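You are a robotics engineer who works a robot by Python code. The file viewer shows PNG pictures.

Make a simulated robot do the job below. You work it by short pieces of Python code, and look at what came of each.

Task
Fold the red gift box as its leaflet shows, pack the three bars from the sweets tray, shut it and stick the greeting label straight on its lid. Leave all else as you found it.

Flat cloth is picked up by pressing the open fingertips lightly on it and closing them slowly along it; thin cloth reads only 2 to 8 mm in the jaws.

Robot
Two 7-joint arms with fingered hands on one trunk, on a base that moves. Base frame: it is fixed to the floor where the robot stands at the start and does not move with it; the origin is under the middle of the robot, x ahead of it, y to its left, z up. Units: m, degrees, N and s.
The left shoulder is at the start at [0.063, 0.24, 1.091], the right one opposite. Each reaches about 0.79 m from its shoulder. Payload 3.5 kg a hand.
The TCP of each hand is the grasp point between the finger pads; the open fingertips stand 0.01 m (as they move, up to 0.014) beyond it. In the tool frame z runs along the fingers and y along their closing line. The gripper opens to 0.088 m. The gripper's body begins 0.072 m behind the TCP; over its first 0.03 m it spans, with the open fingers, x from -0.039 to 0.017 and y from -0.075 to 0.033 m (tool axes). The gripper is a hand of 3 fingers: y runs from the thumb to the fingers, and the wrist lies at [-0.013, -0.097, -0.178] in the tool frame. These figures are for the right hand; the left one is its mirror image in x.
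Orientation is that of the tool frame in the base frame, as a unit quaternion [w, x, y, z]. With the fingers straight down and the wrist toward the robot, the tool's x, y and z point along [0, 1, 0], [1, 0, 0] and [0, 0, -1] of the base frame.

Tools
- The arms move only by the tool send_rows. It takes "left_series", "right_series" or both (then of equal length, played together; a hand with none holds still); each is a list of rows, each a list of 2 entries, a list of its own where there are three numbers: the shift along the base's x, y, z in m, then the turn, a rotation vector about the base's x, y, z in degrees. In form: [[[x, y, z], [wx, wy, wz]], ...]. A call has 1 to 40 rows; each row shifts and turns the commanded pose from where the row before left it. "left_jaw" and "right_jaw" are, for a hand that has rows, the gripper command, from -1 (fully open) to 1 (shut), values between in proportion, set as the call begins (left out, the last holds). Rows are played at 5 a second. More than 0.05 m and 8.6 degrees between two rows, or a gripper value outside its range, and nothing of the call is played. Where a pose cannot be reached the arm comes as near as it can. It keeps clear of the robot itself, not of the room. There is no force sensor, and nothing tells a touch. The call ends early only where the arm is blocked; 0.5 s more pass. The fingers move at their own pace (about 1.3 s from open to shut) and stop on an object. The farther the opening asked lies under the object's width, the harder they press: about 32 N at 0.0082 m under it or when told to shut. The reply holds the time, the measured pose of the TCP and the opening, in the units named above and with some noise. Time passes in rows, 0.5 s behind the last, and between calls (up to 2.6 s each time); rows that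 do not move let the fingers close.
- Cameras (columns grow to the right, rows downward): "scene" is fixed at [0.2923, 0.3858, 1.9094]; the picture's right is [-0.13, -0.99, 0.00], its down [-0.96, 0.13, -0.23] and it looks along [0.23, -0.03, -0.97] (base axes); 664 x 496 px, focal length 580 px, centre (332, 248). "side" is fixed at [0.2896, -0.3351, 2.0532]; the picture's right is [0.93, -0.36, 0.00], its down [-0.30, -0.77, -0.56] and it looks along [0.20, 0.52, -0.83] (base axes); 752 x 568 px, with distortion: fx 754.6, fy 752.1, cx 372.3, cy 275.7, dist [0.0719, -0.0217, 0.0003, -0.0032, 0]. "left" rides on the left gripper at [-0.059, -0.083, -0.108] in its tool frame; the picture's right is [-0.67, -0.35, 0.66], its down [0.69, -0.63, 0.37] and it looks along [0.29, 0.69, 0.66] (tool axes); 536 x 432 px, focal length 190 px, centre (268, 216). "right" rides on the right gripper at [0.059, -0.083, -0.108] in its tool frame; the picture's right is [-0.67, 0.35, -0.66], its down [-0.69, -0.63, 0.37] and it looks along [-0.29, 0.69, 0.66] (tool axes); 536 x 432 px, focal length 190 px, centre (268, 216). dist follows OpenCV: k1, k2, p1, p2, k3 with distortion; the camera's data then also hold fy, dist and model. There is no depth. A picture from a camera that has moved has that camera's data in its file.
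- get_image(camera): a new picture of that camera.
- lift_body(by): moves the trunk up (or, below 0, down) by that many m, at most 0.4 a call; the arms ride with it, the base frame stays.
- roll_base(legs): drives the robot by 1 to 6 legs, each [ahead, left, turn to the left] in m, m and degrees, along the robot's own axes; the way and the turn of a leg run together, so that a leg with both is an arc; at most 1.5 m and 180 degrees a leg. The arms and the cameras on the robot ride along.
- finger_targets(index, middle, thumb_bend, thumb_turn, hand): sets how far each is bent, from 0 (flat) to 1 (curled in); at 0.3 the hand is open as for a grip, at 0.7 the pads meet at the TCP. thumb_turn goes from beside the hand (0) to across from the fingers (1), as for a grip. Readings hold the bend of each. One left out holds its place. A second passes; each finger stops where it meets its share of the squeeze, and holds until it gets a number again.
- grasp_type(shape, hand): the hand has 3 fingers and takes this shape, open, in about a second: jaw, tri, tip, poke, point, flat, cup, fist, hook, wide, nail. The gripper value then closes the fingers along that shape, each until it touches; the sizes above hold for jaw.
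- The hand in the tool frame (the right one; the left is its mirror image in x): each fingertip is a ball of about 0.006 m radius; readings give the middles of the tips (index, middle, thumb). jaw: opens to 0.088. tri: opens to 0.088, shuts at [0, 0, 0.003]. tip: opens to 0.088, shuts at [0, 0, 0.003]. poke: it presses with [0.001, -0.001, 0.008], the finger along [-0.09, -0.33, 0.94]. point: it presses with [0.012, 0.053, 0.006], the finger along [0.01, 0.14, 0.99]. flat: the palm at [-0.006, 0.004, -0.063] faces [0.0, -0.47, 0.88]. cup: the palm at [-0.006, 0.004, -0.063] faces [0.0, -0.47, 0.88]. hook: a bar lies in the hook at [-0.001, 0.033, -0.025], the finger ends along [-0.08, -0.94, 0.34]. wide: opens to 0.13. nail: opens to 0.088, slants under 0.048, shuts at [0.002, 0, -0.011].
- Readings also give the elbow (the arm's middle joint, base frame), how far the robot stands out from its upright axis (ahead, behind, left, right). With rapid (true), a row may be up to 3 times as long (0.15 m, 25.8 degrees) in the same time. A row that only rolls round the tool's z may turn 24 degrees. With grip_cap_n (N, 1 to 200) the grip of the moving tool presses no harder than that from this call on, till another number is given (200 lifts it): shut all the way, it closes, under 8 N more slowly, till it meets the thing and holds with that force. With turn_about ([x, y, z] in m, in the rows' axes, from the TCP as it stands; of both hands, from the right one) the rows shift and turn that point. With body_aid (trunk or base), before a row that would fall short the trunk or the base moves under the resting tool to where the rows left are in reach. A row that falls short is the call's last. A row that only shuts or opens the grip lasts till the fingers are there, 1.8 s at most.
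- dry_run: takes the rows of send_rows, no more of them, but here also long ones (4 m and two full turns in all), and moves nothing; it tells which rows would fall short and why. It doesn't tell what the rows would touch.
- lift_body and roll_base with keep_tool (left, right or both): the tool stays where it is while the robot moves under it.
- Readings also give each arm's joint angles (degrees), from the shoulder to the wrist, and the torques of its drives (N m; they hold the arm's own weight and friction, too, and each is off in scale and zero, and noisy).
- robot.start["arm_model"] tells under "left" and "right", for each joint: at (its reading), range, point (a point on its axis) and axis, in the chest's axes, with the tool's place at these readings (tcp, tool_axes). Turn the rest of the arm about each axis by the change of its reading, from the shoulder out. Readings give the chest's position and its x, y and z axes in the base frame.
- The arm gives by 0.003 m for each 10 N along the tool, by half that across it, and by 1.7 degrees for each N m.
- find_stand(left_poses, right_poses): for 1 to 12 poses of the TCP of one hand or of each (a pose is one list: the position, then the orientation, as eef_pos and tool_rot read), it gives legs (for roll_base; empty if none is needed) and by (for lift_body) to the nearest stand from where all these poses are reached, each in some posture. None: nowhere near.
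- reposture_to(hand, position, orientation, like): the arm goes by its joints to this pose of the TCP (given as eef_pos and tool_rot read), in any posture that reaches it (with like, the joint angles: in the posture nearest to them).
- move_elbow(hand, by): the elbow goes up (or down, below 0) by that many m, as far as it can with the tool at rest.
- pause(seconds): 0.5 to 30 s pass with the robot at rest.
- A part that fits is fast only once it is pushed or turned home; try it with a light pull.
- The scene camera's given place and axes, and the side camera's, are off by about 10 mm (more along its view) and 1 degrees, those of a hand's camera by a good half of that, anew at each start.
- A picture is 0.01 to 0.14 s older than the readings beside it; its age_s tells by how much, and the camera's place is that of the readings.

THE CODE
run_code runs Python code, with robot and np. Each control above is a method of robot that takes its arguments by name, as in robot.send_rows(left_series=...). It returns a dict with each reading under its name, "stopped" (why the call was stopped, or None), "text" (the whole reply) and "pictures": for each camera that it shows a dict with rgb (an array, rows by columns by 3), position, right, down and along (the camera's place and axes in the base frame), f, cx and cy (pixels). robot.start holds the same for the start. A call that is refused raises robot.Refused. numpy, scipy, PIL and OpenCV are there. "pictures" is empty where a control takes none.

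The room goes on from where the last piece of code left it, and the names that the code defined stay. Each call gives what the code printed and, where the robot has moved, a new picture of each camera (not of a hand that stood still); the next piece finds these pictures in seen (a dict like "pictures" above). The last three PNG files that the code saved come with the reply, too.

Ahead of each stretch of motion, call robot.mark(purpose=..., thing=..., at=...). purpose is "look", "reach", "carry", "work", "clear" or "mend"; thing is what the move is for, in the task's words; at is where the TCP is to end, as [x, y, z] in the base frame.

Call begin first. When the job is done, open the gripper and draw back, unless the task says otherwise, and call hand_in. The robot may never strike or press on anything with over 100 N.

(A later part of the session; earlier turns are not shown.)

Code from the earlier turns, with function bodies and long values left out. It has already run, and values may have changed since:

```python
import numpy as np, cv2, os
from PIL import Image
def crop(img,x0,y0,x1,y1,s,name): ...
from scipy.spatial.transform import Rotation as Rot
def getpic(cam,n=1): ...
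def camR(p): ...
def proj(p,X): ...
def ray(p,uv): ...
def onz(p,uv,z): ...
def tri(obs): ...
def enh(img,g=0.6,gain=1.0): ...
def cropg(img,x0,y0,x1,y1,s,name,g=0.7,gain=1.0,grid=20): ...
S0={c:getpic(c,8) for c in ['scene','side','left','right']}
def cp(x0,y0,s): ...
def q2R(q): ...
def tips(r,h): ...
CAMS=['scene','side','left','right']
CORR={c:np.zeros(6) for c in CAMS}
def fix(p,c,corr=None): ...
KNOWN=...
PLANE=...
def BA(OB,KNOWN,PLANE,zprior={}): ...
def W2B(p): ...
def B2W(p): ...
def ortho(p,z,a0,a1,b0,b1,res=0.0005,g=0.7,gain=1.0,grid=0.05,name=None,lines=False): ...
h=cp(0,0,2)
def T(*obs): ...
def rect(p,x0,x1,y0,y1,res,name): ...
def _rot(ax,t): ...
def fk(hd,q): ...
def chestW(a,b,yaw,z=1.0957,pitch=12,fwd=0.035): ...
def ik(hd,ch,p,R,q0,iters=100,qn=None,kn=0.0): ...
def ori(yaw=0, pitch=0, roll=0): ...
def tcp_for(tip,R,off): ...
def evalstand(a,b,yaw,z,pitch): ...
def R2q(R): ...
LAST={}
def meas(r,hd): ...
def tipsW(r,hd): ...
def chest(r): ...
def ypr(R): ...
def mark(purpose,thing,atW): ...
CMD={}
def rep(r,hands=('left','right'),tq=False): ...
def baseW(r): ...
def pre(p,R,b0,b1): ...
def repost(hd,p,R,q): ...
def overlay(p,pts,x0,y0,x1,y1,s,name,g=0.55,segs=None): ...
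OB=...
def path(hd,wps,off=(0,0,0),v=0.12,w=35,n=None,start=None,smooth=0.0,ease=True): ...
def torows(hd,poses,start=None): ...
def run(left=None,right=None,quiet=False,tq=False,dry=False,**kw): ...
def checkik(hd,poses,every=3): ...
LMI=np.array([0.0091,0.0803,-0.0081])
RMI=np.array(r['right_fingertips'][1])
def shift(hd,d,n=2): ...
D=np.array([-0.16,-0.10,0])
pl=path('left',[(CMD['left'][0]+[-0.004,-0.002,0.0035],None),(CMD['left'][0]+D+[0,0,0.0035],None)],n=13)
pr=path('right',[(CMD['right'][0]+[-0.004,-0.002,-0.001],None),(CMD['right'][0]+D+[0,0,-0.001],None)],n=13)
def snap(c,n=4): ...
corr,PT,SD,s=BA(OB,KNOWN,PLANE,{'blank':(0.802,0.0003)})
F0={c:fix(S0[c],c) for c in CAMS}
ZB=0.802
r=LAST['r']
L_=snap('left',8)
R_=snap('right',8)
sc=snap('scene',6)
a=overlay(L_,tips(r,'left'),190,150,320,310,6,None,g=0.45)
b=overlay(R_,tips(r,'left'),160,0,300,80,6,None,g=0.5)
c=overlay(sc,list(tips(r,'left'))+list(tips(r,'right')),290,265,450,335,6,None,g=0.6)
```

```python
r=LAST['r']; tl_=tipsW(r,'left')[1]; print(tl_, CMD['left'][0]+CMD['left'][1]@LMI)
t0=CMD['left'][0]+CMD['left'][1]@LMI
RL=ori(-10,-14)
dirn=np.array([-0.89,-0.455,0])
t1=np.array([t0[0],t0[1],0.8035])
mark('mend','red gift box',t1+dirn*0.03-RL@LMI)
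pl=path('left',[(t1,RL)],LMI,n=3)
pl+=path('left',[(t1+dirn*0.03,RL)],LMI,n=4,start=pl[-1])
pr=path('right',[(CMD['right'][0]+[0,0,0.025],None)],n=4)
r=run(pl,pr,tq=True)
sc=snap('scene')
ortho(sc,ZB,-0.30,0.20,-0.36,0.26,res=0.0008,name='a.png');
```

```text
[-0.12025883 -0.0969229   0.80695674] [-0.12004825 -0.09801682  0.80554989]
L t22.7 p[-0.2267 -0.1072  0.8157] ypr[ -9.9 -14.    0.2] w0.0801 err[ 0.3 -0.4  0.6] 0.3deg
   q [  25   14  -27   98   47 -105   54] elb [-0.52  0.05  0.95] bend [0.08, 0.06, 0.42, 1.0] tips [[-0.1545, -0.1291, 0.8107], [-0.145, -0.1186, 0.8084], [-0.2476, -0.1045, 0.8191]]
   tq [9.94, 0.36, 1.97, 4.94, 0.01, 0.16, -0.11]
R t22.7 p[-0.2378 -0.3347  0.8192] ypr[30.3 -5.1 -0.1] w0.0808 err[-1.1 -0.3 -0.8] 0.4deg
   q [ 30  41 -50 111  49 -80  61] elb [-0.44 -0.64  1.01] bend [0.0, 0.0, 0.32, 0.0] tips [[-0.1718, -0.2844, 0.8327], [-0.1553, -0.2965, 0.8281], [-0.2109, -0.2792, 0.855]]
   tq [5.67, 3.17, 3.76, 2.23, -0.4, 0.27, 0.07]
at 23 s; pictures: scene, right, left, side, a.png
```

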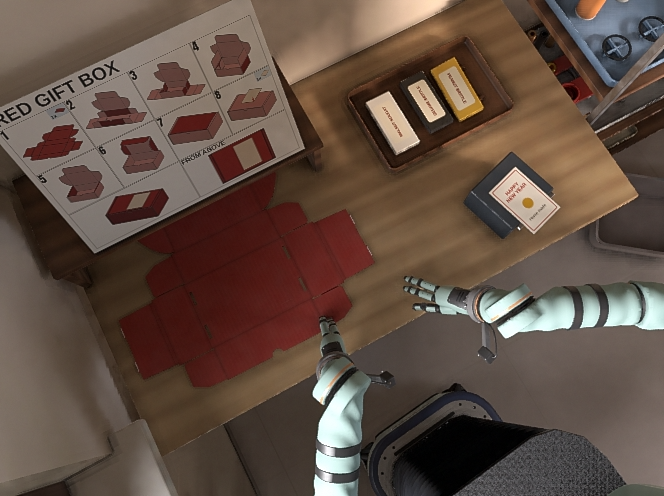

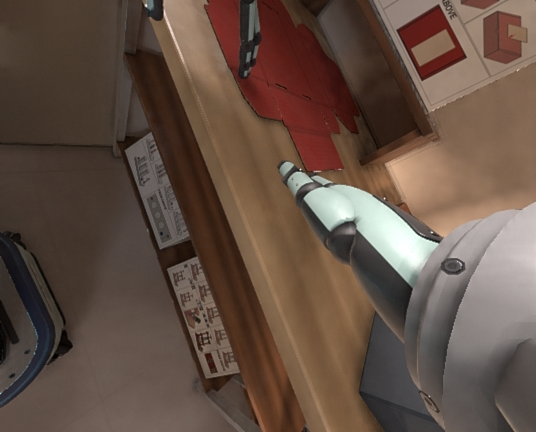

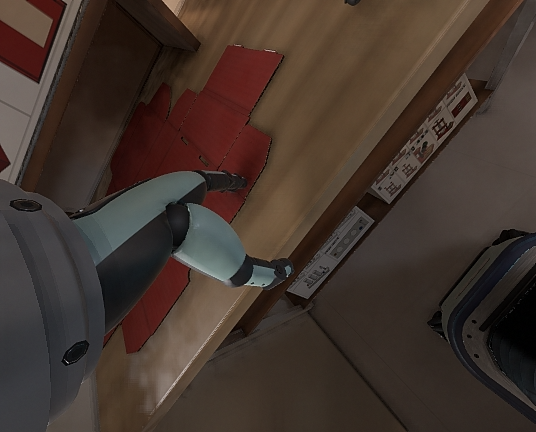

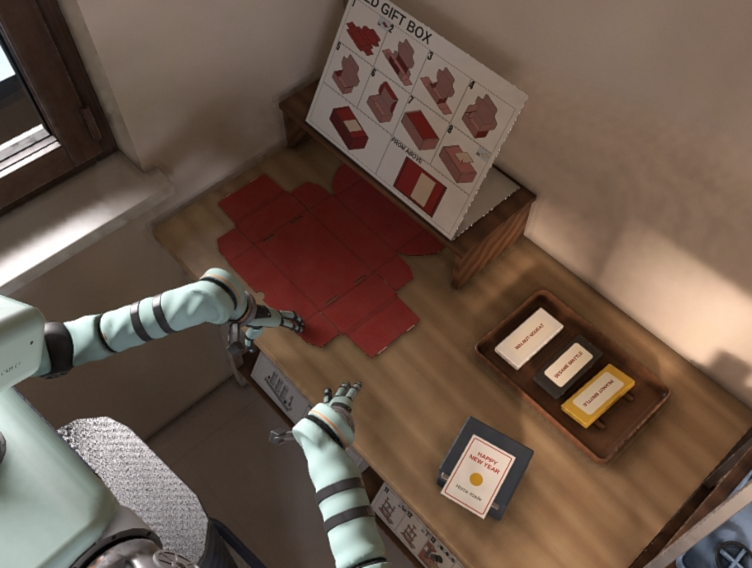

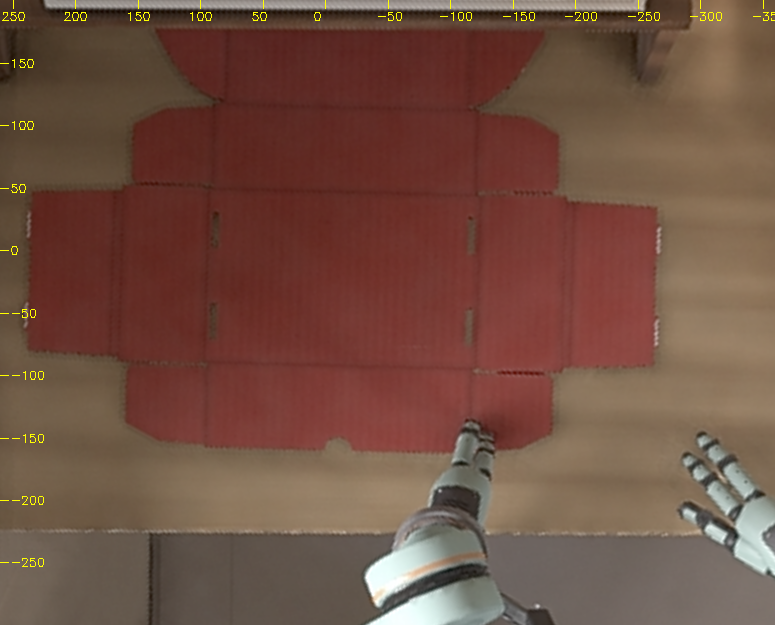

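```python
BOX=np.array([-0.021,-0.012,0]); BYAW=-1.5
def BX(a,b,z,box=None,yaw=None):
    return (BOX if box is None else box)+Rot.from_euler('z',BYAW if yaw is None else yaw,degrees=True).apply([a,b,z])
def tipc(hd,off): return CMD[hd][0]+CMD[hd][1]@np.asarray(off)
ZP=0.8038
tl1=BX(0.036,0.0,ZP); tr1=BX(0.0,-0.20,ZP)
t0=tipc('left',LMI)
pl=path('left',[(t0+[0.01,0.005,0.022],None),(tl1+[-0.012,-0.008,0.022],None),(tl1,None)],LMI,n=11,smooth=0.15)
pr=path('right',[(tr1+[-0.01,-0.005,0.022],None),(tr1,None)],RMI,n=11,smooth=0.15)
mark('mend','red gift box',pl[-1][0])
r=run(pl,pr)
BOX2=np.array([-0.15,-0.085,0])
tl2=BX(0.036,0,ZP,BOX2,-0.3); tr2=BX(0,-0.2,ZP,BOX2,-0.3)
pl=path('left',[(tl2,None)],LMI,n=11); pr=path('right',[(tr2,None)],RMI,n=11)
mark('carry','red gift box',pl[-1][0])
r=run(pl,pr)
sc=snap('scene')
ortho(sc,ZB,-0.32,0.22,-0.40,0.22,res=0.0007,name='a.png'); print(r['left_fingertips'],r['right_fingertips'])
```

```text
L t25.4 p[-0.0669 -0.0066  0.8184] ypr[-10.2 -13.8   0.1] w0.0802 err[-1.7  1.4  3. ] 0.3deg
   q [ 52  17 -19  46  52 -77  22] elb [-0.4   0.05  1.05] bend [0.08, 0.08, 0.42, 1.0] tips [[0.0052, -0.029, 0.8137], [0.013, -0.0117, 0.8068], [-0.0879, -0.0039, 0.8217]]
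R t25.4 p[-0.11   -0.2487  0.7962] ypr[30.3 -4.7 -0.1] w0.0808 err[-1.7  0.6  0.5] 0.5deg
   q [ 49  20 -52  69  51 -65  45] elb [-0.37 -0.51  1.03] bend [0.0, 0.0, 0.32, 0.0] tips [[-0.0441, -0.1983, 0.8103], [-0.0258, -0.2104, 0.8066], [-0.0834, -0.1933, 0.8323]]
L t28.2 p[-0.1984 -0.081   0.8177] ypr[-10.2 -13.8   0.1] w0.0800 err[-4.2 -0.7  2.3] 0.3deg
   q [  28   15  -23   92   49 -102   48] elb [-0.5   0.06  0.96] bend [0.08, 0.07, 0.43, 1.0] tips [[-0.1279, -0.1036, 0.8123], [-0.1179, -0.0876, 0.8069], [-0.2194, -0.0783, 0.821]]
R t28.2 p[-0.2333 -0.3221  0.7967] ypr[30.2 -4.3 -0.1] w0.0808 err[-0.1  0.3  1. ] 0.7deg
   q [ 30  37 -52 106  44 -76  60] elb [-0.44 -0.62  1.  ] bend [0.0, 0.0, 0.32, 0.0] tips [[-0.1674, -0.2719, 0.8113], [-0.15, -0.2843, 0.8064], [-0.2067, -0.2668, 0.8331]]
[[-0.0098, 0.0726, -0.0123], [0.0077, 0.0807, -0.0087], [-0.001, -0.0213, 0.0018]] [[0.0101, 0.0809, -0.0208], [-0.0093, 0.09, -0.0166], [0.0343, 0.0479, -0.0402]]
at 28 s; pictures: scene, right, left, side, a.png
```

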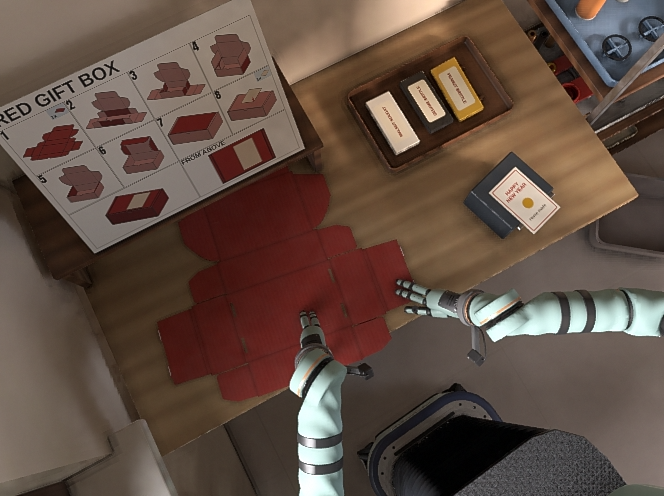

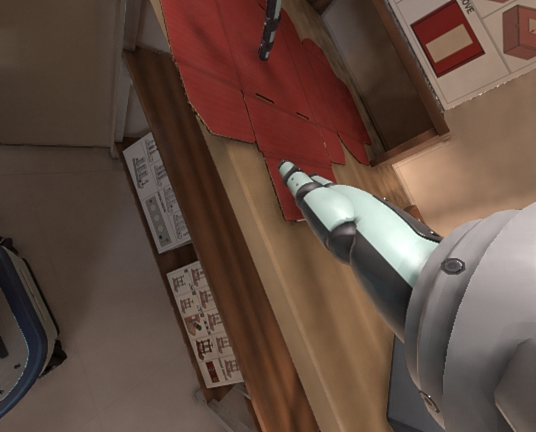

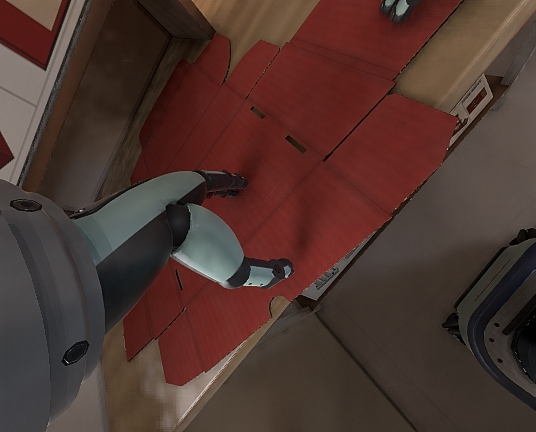

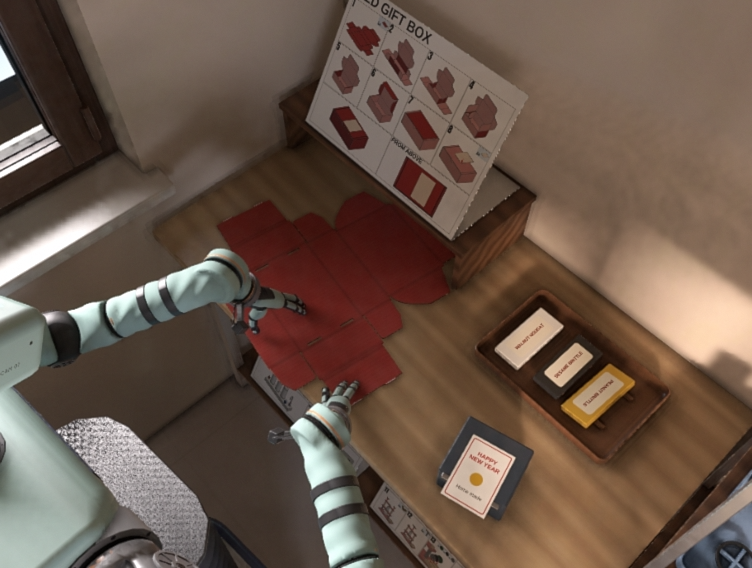

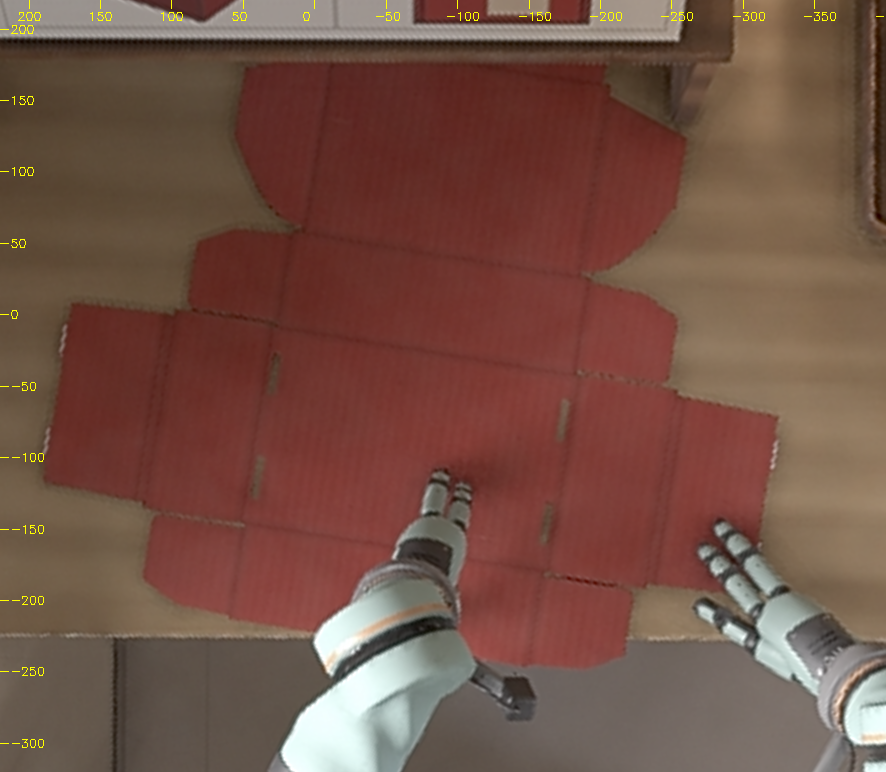

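```python
BOX=np.array([-0.0938,-0.0677,0]); BYAW=-9.33
ZT=0.7998
RL=ori(-5,-14); RR=ori(25,-8,8)
print('index above middle',(RR@(np.array([0.0086,0.079,-0.0176])-RMI)),(RL@(np.array([-0.0092,0.0727,-0.0123])-LMI)))
if (RR@(np.array([0.0086,0.079,-0.0176])-RMI))[2]<0.003: RR=ori(25,-8,-8)
zh=0.8032
tl1=BX(0.081,0.181,zh); tr1=BX(0.078,-0.21,zh)
pl=path('left',[(tipc('left',LMI)+[0.004,0.004,0.022],None),(tl1+[-0.004,-0.006,0.022],RL),(tl1,RL)],LMI,n=12,smooth=0.12)
pr=path('right',[(tipc('right',RMI)+[0.004,0,0.02],None),(tr1+[-0.004,0,0.02],RR),(tr1,RR)],RMI,n=12,smooth=0.12)
checkik('left',pl); checkik('right',pr)
mark('mend','red gift box',pl[-1][0])
r=run(pl,pr)
sc=snap('scene')
ortho(sc,ZB,-0.25,0.12,-0.40,0.22,res=0.0007,name='a.png');
```

```text
index above middle [-0.01564186  0.0111408   0.00542539] [-0.00792893 -0.01767621  0.00591385]
left ik err 0.0001 margin 30 [ 55.  23. -14.  32.  55. -70.   9.] end [ 55.  23. -14.  32.  55. -70.   9.] elbow [-0.39  0.08  1.07]
right ik err 0.0002 margin 38 [ 31.  37. -51. 106.  47. -78.  60.] end [ 42.  32. -47.  80.  61. -67.  46.] elbow [-0.39 -0.58  1.02]
L t31.1 p[-0.0636  0.0956  0.8174] ypr[ -5.2 -14.2   0.3] w0.0800 err[ 1.3 -0.1  2.6] 0.4deg
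   q [ 54  24 -14  37  55 -73  11] elb [-0.4   0.08  1.07] bend [0.08, 0.08, 0.42, 1.0] tips [[0.0086, 0.0793, 0.8115], [0.0171, 0.0971, 0.8058], [-0.0847, 0.0965, 0.8209]]
R t31.1 p[-0.1366 -0.3168  0.7994] ypr[25.  -7.7  7.8] w0.0808 err[-0.1  0.6 -1.7] 0.3deg
   q [ 41  32 -47  82  61 -67  46] elb [-0.39 -0.58  1.02] bend [0.0, 0.0, 0.32, 0.0] tips [[-0.065, -0.2739, 0.8104], [-0.0496, -0.287, 0.8025], [-0.1011, -0.2678, 0.8371]]
at 31 s; pictures: scene, right, left, side, a.png
```

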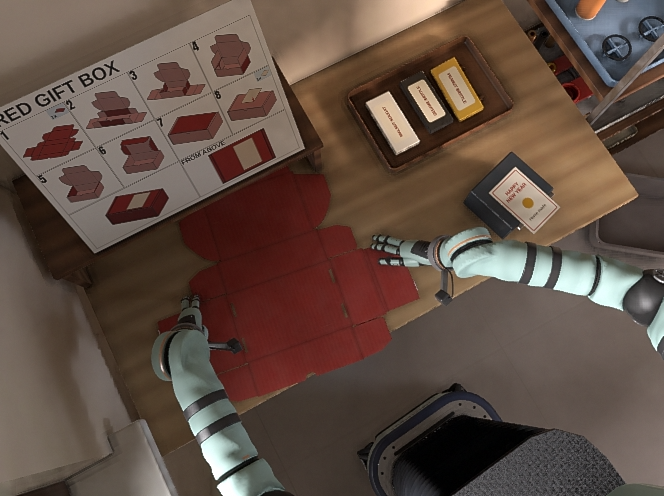

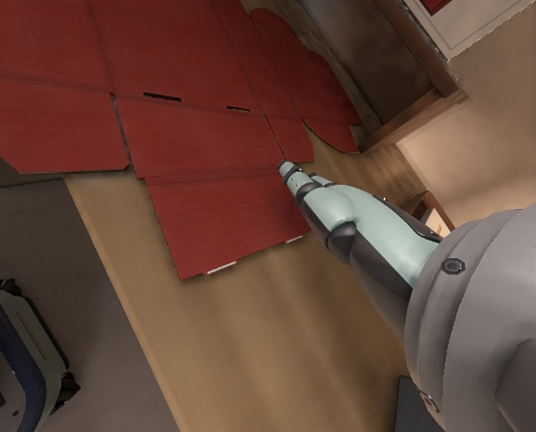

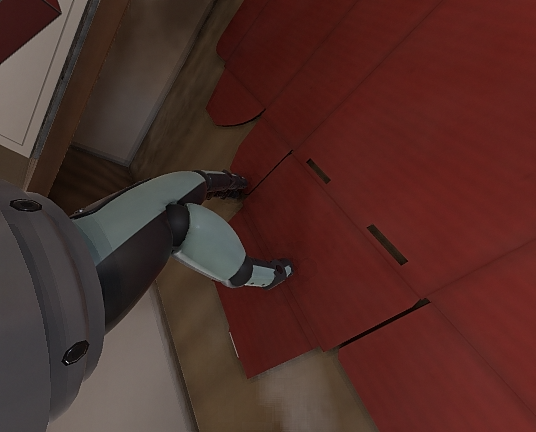

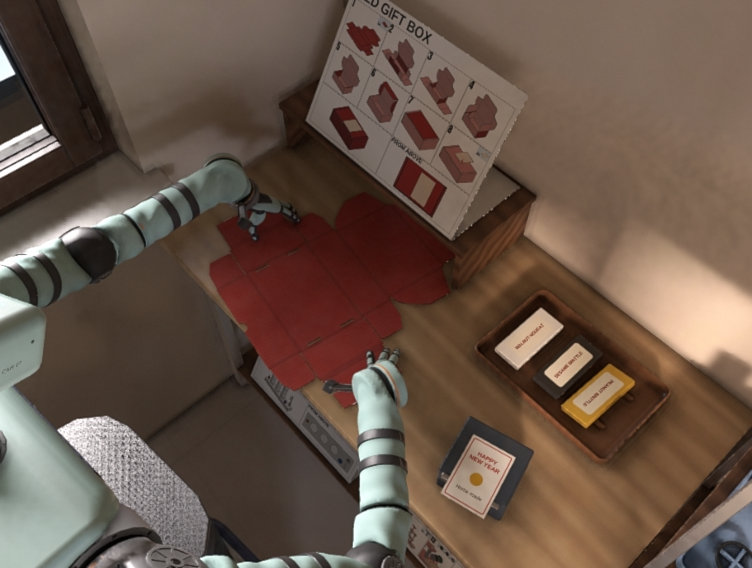

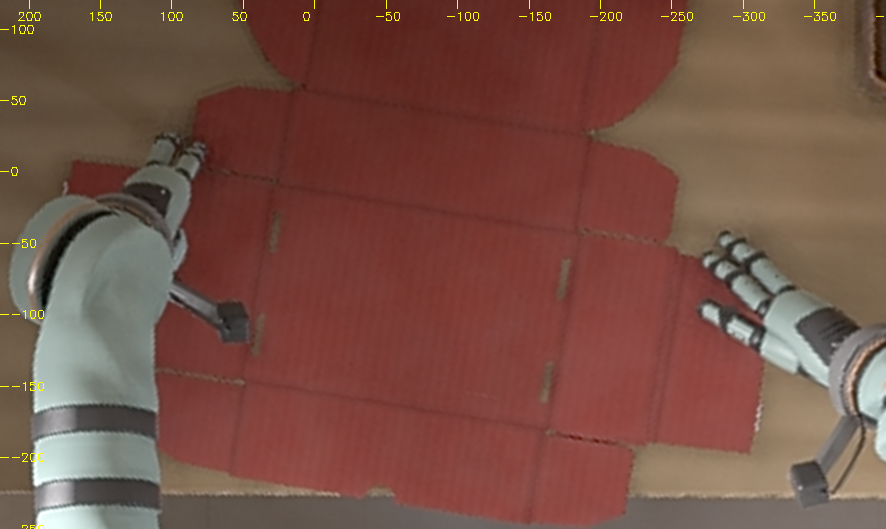

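```python
BOXF=np.array([-0.190,-0.10,0])
def hook(hd,off,ab0,ab1,z,n):
    out=[]; R=CMD[hd][1]
    for s_ in np.arange(1,n+1)/n:
        s2=0.6*s_+0.4*(3*s_**2-2*s_**3); k=min(1,s_*n/2)
        ab=np.array(ab0)*(1-k)+np.array(ab1)*k
        out.append((BX(ab[0],ab[1],z,BOX+(BOXF-BOX)*s2,BYAW+(-0.25-BYAW)*s2)-R@off,R))
    return out
pl=hook('left',LMI,(0.081,0.181),(0.0735,0.1735),0.8037,12); pr=hook('right',RMI,(0.078,-0.21),(0.0695,-0.21),0.8017,12)
mark('carry','red gift box',pl[-1][0])
r=run(pl,pr)
sc=snap('scene')
ortho(sc,ZB,-0.36,0.2,-0.42,0.20,res=0.0007,name='a.png');
```

```text
L t34.0 p[-0.1967  0.0701  0.8177] ypr[ -5.1 -13.8  -0. ] w0.0801 err[-0.6 -1.   2.4] 0.3deg
   q [ 24  29 -12  90  58 -94  36] elb [-0.53  0.13  0.98] bend [0.08, 0.08, 0.42, 1.0] tips [[-0.1244, 0.0538, 0.8123], [-0.1146, 0.0686, 0.8092], [-0.217, 0.0713, 0.8205]]
R t34.0 p[-0.2063 -0.3388  0.8005] ypr[25.2 -7.3  7.7] w0.0808 err[0.6 1.4 0.9] 0.8deg
   q [ 31  39 -47 100  55 -71  55] elb [-0.43 -0.63  1.01] bend [0.0, 0.0, 0.32, 0.0] tips [[-0.135, -0.2957, 0.8121], [-0.1203, -0.3102, 0.8034], [-0.1712, -0.2897, 0.8386]]
at 34 s; pictures: scene, right, left, side, a.png
```

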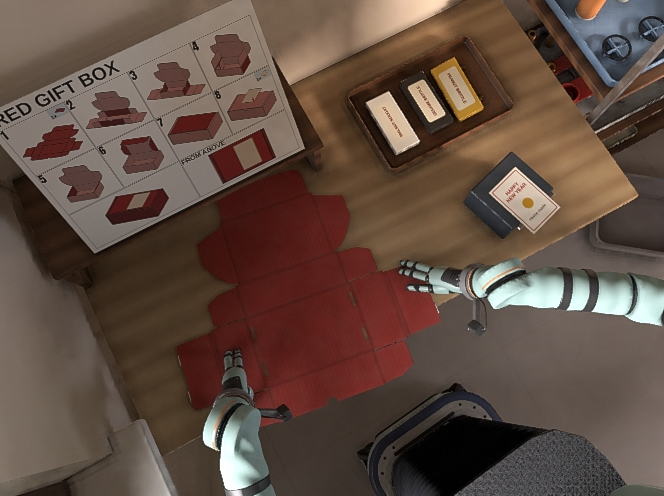

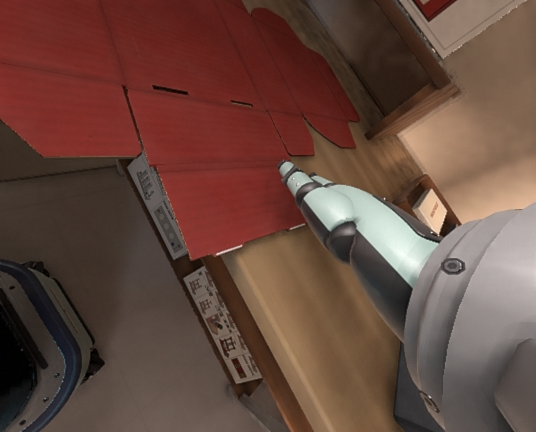

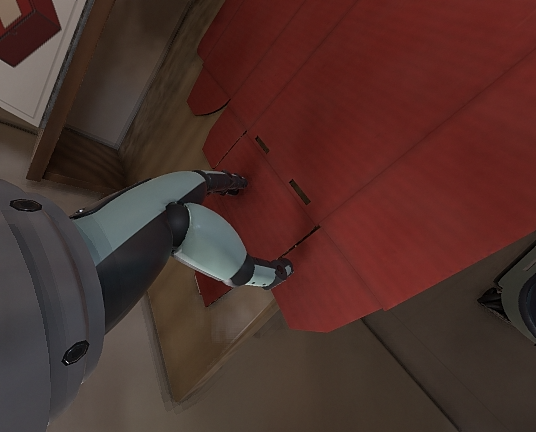

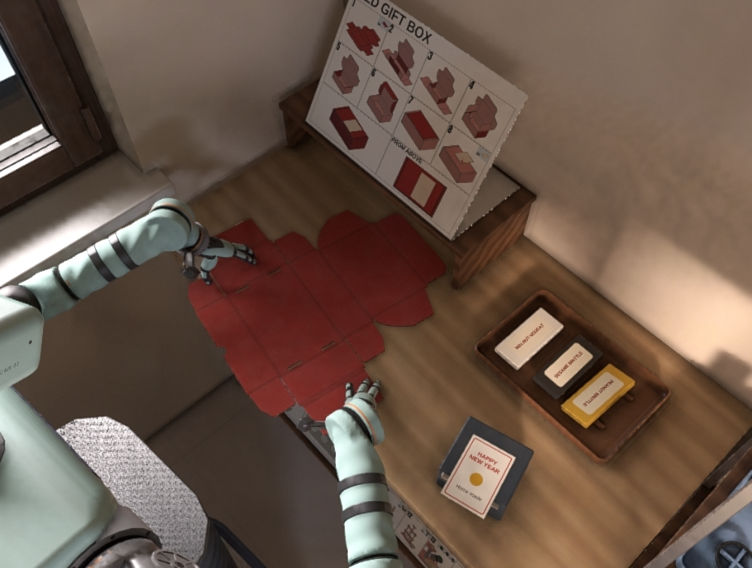

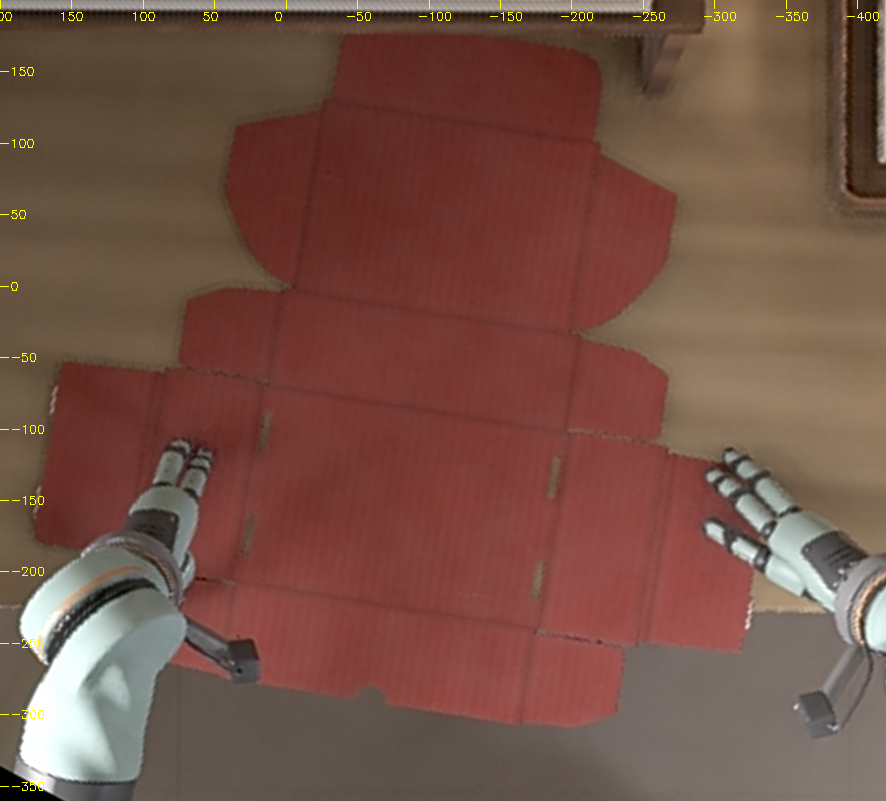

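```python
BOX=np.array([-0.1540,-0.0812,0]); BYAW=-8.8
mark('mend','red gift box',BX(0.0,0.195,0.82))
pl=path('left',[(tipc('left',LMI)+[0.025,0.025,0.028],ori(0,-9,-4))],LMI,n=4)
r=run(pl,quiet=True)
r=robot.grasp_type(shape='flat',hand='left'); LAST['r']=r
LMF=np.array([0.0087,0.0888,-0.0159]); LIF=np.array([-0.0086,0.079,-0.0176]); RIF=LIF*[-1,1,1]
RL=ori(0,-6,-8); print(RL@(LIF-LMF))
tl1=BX(0.078,0.195,0.8030)
pl=path('left',[(tl1+[0,0,0.015],RL),(tl1,RL)],LMF,n=5,smooth=0.1)
checkik('left',pl)
r=run(pl); print(r['left_fingertips'])
BOXF=np.array([-0.190,-0.080,0])
pl=hook('left',LMF,(0.078,0.195),(0.0695,0.195),0.8025,10); checkik('left',pl)
```

```text
[-0.00956862 -0.01675377  0.00509634]
left ik err 0.0002 margin 50 [ 30.  27.  -8.  71.  57. -73.  23.] end [ 30.  27.  -8.  71.  57. -73.  23.] elbow [-0.5   0.12  0.99]
L t37.7 p[-0.1375  0.0905  0.7988] ypr[-0.1 -5.9 -7.8] w0.0807 err[-0.5  0.4  1.1] 0.2deg
   q [ 29  28  -8  73  57 -74  24] elb [-0.51  0.13  0.99] bend [0.0, 0.0, 0.7, 0.0] tips [[-0.0547, 0.0817, 0.8128], [-0.0461, 0.1003, 0.8052], [-0.0865, 0.0614, 0.8369]]
[[-0.0104, 0.0811, -0.0212], [0.009, 0.0901, -0.0171], [-0.0339, 0.0473, -0.0389]]
left ik err 0.0002 margin 51 [ 28.  28.  -8.  73.  57. -74.  23.] end [ 16.  31.  -6.  88.  60. -77.  27.] elbow [-0.57  0.15  0.97]
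at 38 s; pictures: scene, left, side
```

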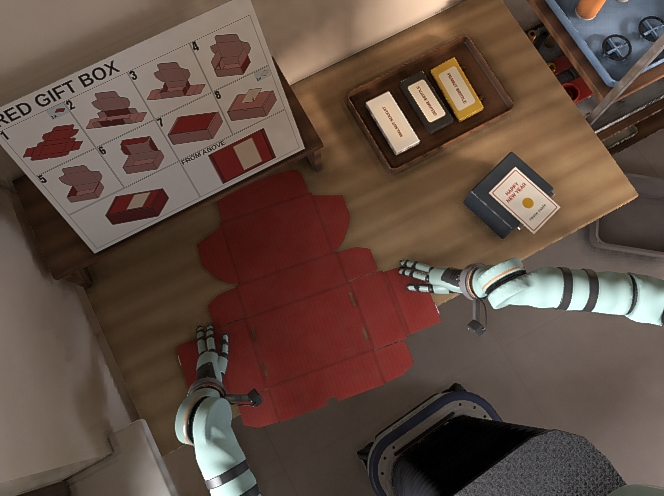

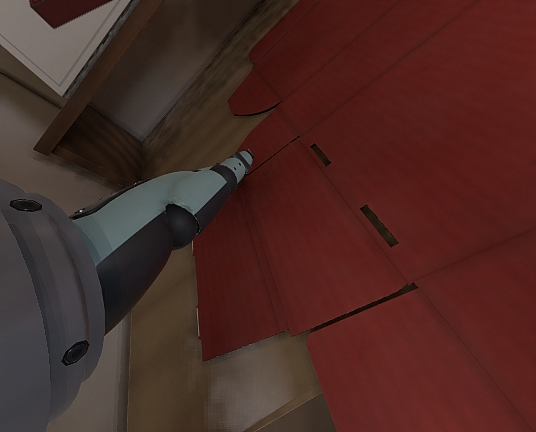

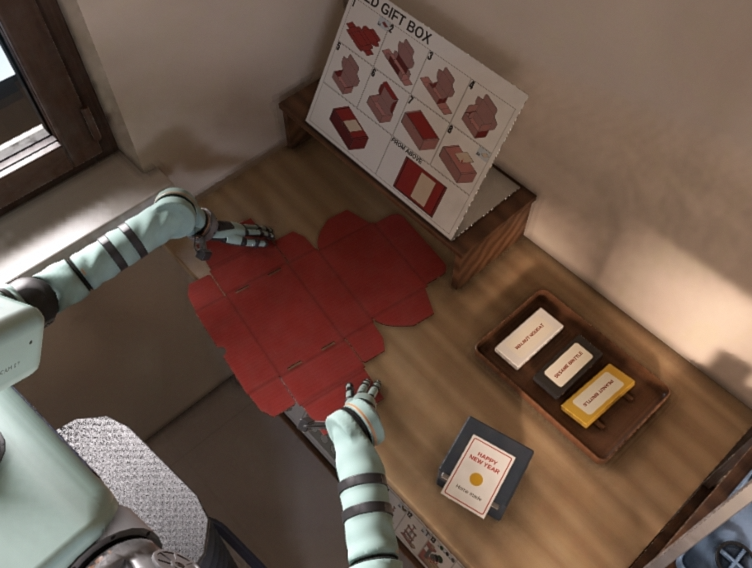

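```python
pr=hook('right',RMI,(0.0705,-0.222),(0.0695,-0.222),0.8017,10)
print(tipc('right',RMI),pr[0][0]+pr[0][1]@RMI,pr[-1][0]+pr[-1][1]@RMI)
pr=path('right',[(tipc('right',RMI)+[0,0.006,0],None)],RMI,n=10)
mark('carry','red gift box',pl[-1][0])
r=run(pl,pr)
sc=snap('scene')
ortho(sc,ZB,-0.36,0.2,-0.42,0.22,res=0.0007,name='a.png');
```

```text
[-0.12141696 -0.31030125  0.8017    ] [-0.11890737 -0.31082315  0.8017    ] [-0.12146932 -0.30230114  0.8017    ]
L t40.1 p[-0.2101  0.1057  0.7982] ypr[-0.1 -5.9 -7.8] w0.0807 err[-0.5  0.6  1. ] 0.2deg
   q [ 15  32  -6  90  60 -78  28] elb [-0.58  0.15  0.97] bend [0.0, 0.0, 0.7, 0.0] tips [[-0.1273, 0.097, 0.8122], [-0.1195, 0.1157, 0.8052], [-0.1591, 0.0767, 0.8363]]
R t40.1 p[-0.2066 -0.3332  0.8008] ypr[24.8 -7.4  7.9] w0.0808 err[0.3 1.  1.2] 0.7deg
   q [ 31  38 -47 100  55 -72  56] elb [-0.44 -0.63  1.01] bend [0.0, 0.01, 0.32, 0.0] tips [[-0.135, -0.2906, 0.8123], [-0.1224, -0.3048, 0.8037], [-0.1711, -0.2845, 0.8389]]
at 40 s; pictures: scene, right, left, side, a.png
```

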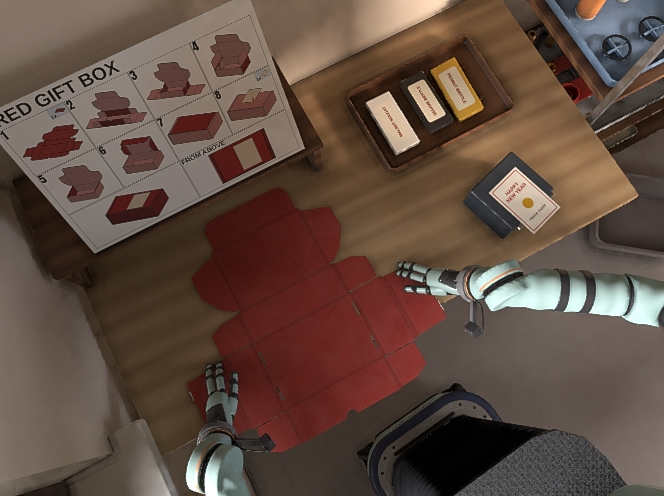

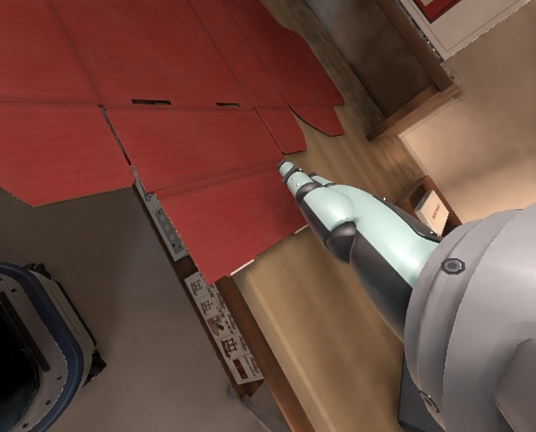

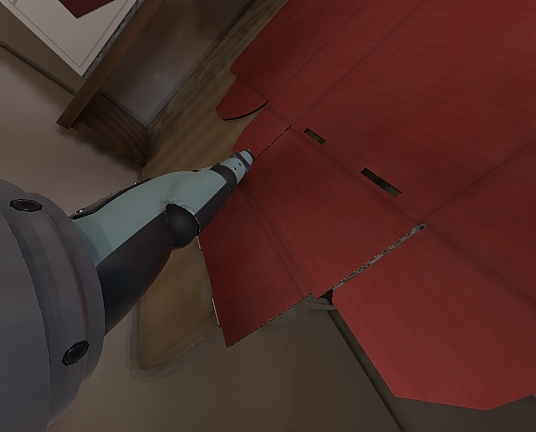

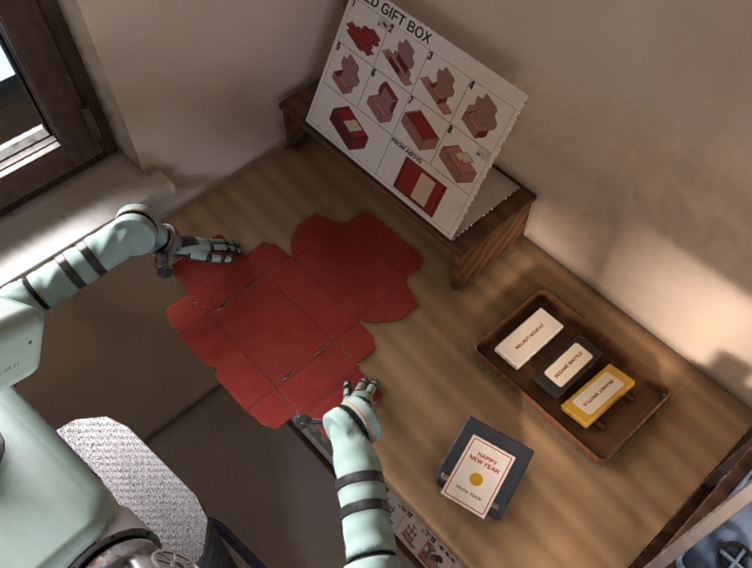

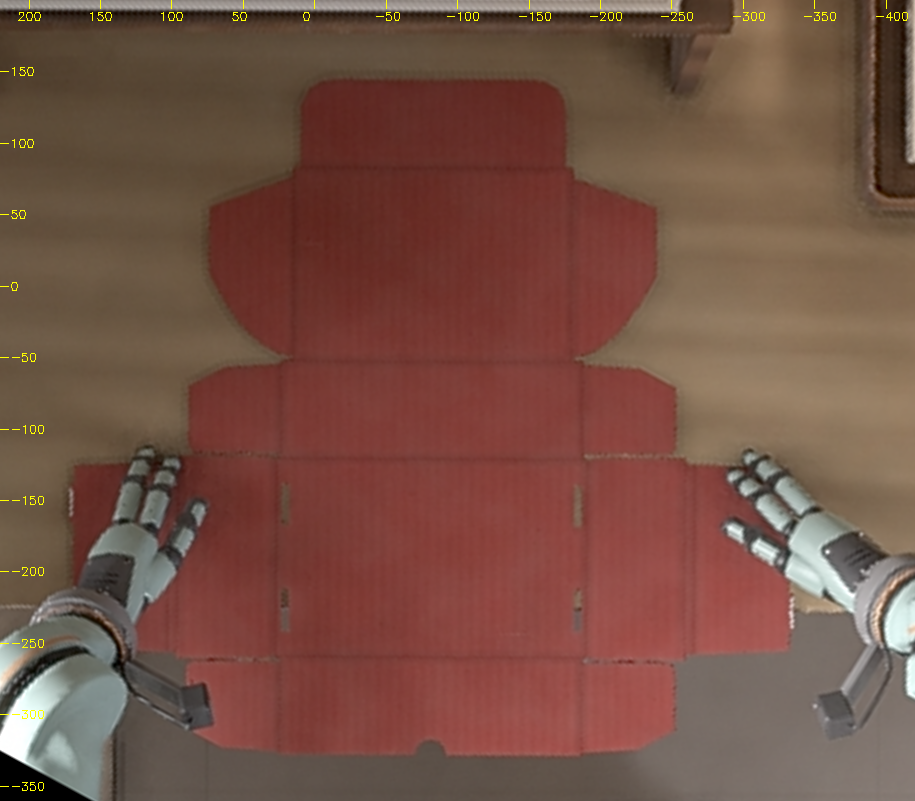

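```python
BOX=np.array([-0.1906,-0.082,0]); BYAW=-0.3
HA=0.0695; HB=0.109
mark('reach','red gift box floor',BX(-0.005,0.02,0.81))
RL=ori(-70,0); RR=ori(50,12)
# left: up and across; right: up, toward the robot, down in front of the wall
pl=path('left',[(tipc('left',LMF)+[0,-0.005,0.035],None),(BX(-0.005,0.03,0.85)+RL@LMF,RL)],LMF,n=12,smooth=0.15)
def frontpt(th,b,r_=0.05,d=0.007):
    t=np.radians(th); return BX(-HA-r_*np.cos(t)-d*np.sin(t),b,ZB+r_*np.sin(t)-d*np.cos(t))
pr=path('right',[(tipc('right',RMI)+[-0.005,0,0.03],None),(BX(-0.155,-0.075,0.83),ori(45,5)),(BX(-0.158,-0.062,0.782),RR),(BX(-0.118,-0.035,0.778),RR)],RMI,n=16,smooth=0.15)
checkik('left',pl); checkik('right',pr)
pl=path('left',[(tipc('left',LMF)+[0,-0.005,0.035],None),(BX(-0.005,0.03,0.85)+RL@LMF,RL)],LMF,n=16,smooth=0.15)
r=run(pl,pr)
r=robot.grasp_type(shape='jaw',hand='left'); LAST['r']=r
pl=path('left',[(BX(-0.005,0.025,0.835),RL),(BX(-0.005,0.02,0.815),RL)],n=8)
r=run(pl,left_jaw=0.95,tq=True); print(r['left_fingertips'])
```

```text
left ik err 0.0000 margin 48 [ 17.  34.  -8.  96.  69. -82.  20.] end [ 32.  29. -21.  84.  92. -91. -24.] elbow [-0.49  0.12  1.  ]
right ik err 0.0000 margin 21 [ 16.  26. -67. 123.  19. -82.  64.] end [ 23.  23. -73. 102.   4. -54.  62.] elbow [-0.49 -0.56  0.95]
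L t44.5 p[-0.1958 -0.0515  0.8515] ypr[-70.    0.1   0.1] w0.0807 err[-0.3  0.5  1.5] 0.2deg
   q [ 32  29 -20  87  92 -92 -22] elb [-0.49  0.13  1.  ] bend [0.0, 0.0, 0.7, 0.0] tips [[-0.1778, -0.1312, 0.8729], [-0.1573, -0.1295, 0.8655], [-0.2115, -0.1074, 0.8905]]
R t44.5 p[-0.3688 -0.1723  0.7446] ypr[50.2 12.   0.2] w0.0808 err[0.3 2.5 0.6] 0.3deg
   q [ 23  23 -73 103   4 -55  63] elb [-0.49 -0.56  0.95] bend [0.0, 0.01, 0.32, 0.0] tips [[-0.3286, -0.1084, 0.7817], [-0.3085, -0.1149, 0.7747], [-0.3704, -0.1208, 0.794]]
L t47.5 p[-0.1964 -0.0624  0.8157] ypr[-70.    0.1  -0. ] w0.0306 err[-0.9 -0.4  0.7] 0.1deg
   q [ 30  26 -21  81  88 -88 -28] elb [-0.5   0.11  0.98] bend [0.57, 0.57, 0.54, 1.0] tips [[-0.1944, -0.0831, 0.8129], [-0.1807, -0.0783, 0.8122], [-0.2042, -0.0418, 0.812]]
   tq [11.08, 3.41, 2.88, 4.09, 0.25, 0.27, -0.14]
[[-0.0053, 0.0201, 0.0028], [0.0093, 0.0203, 0.0035], [-0.0003, -0.022, 0.0037]]
at 48 s; pictures: scene, right, left, side
```

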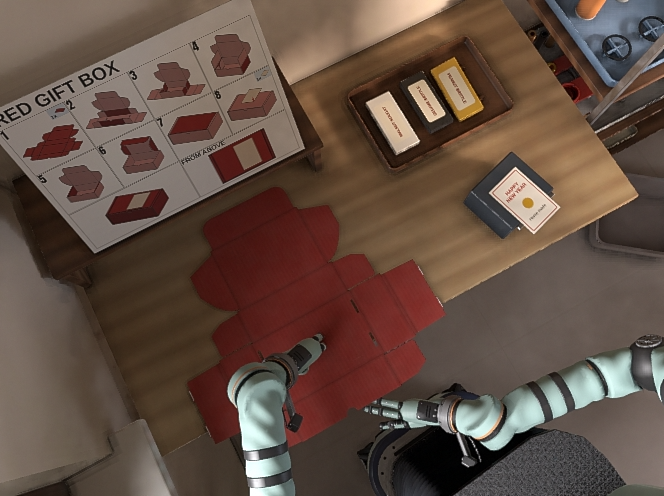

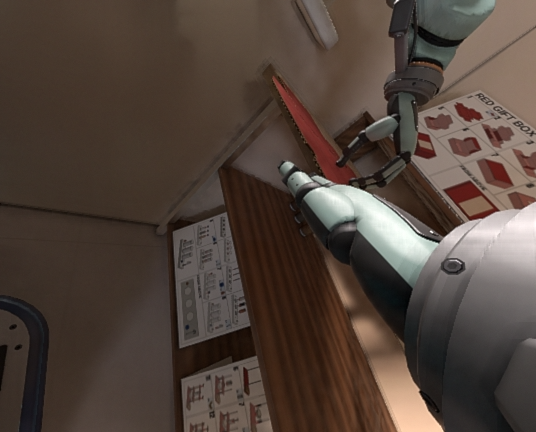

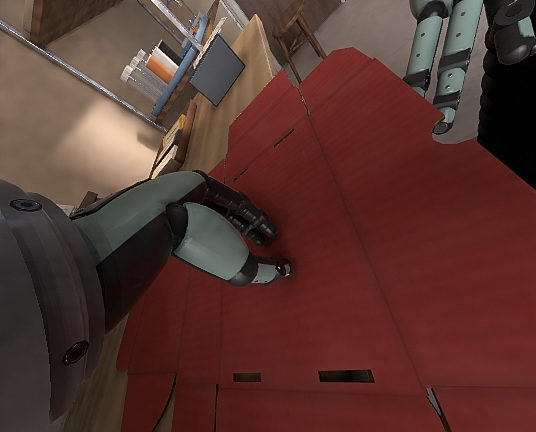

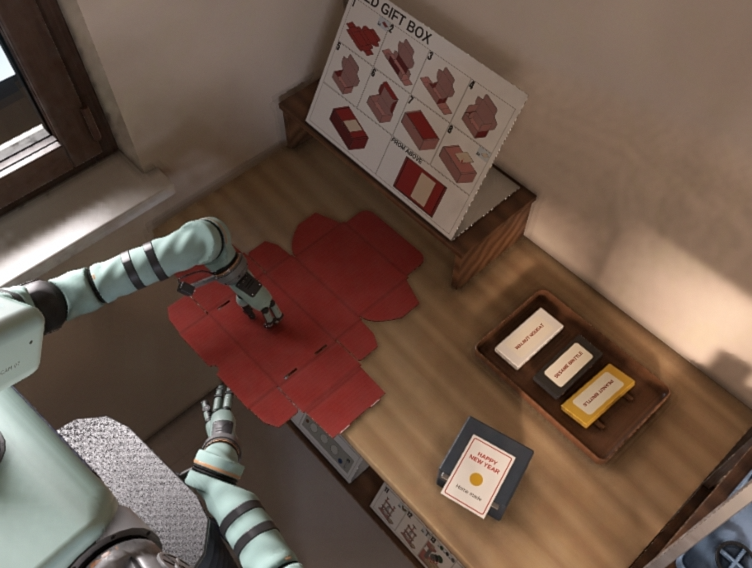

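```python
mark('work','red gift box front wall',frontpt(112,-0.035)-RR@RMI)
r=run(shift('left',[0,0,-0.006],3),tq=True); print(r['left_fingertips'])
pr=path('right',[(frontpt(th,-0.035),RR) for th in range(0,61,10)],RMI,v=0.07)
r=run(right=pr); 
```

```text
L t49.3 p[-0.1959 -0.0614  0.8133] ypr[-70.    0.1   0.1] w0.0033 err[-0.4  0.6  4.3] 0.2deg
   q [ 30  26 -21  81  88 -87 -29] elb [-0.5   0.11  0.98] bend [0.69, 0.69, 0.68, 1.0] tips [[-0.1979, -0.0695, 0.8105], [-0.1851, -0.0642, 0.8101], [-0.1976, -0.055, 0.8113]]
   tq [8.4, 3.6, 1.11, 2.13, -0.27, -0.25, -0.16]
[[-0.0047, 0.0069, 0.0028], [0.0092, 0.0063, 0.0032], [0.0005, -0.0066, 0.002]]
R t51.2 p[-0.3523 -0.1737  0.8078] ypr[50.4 11.6  0.1] w0.0808 err[-0.6  1.1  0. ] 0.6deg
   q [ 27  25 -69 113  17 -66  61] elb [-0.46 -0.57  0.96] bend [0.0, 0.01, 0.32, 0.0] tips [[-0.3122, -0.1095, 0.8445], [-0.2939, -0.1155, 0.8383], [-0.354, -0.122, 0.8569]]
at 51 s; pictures: scene, right, left, side
```

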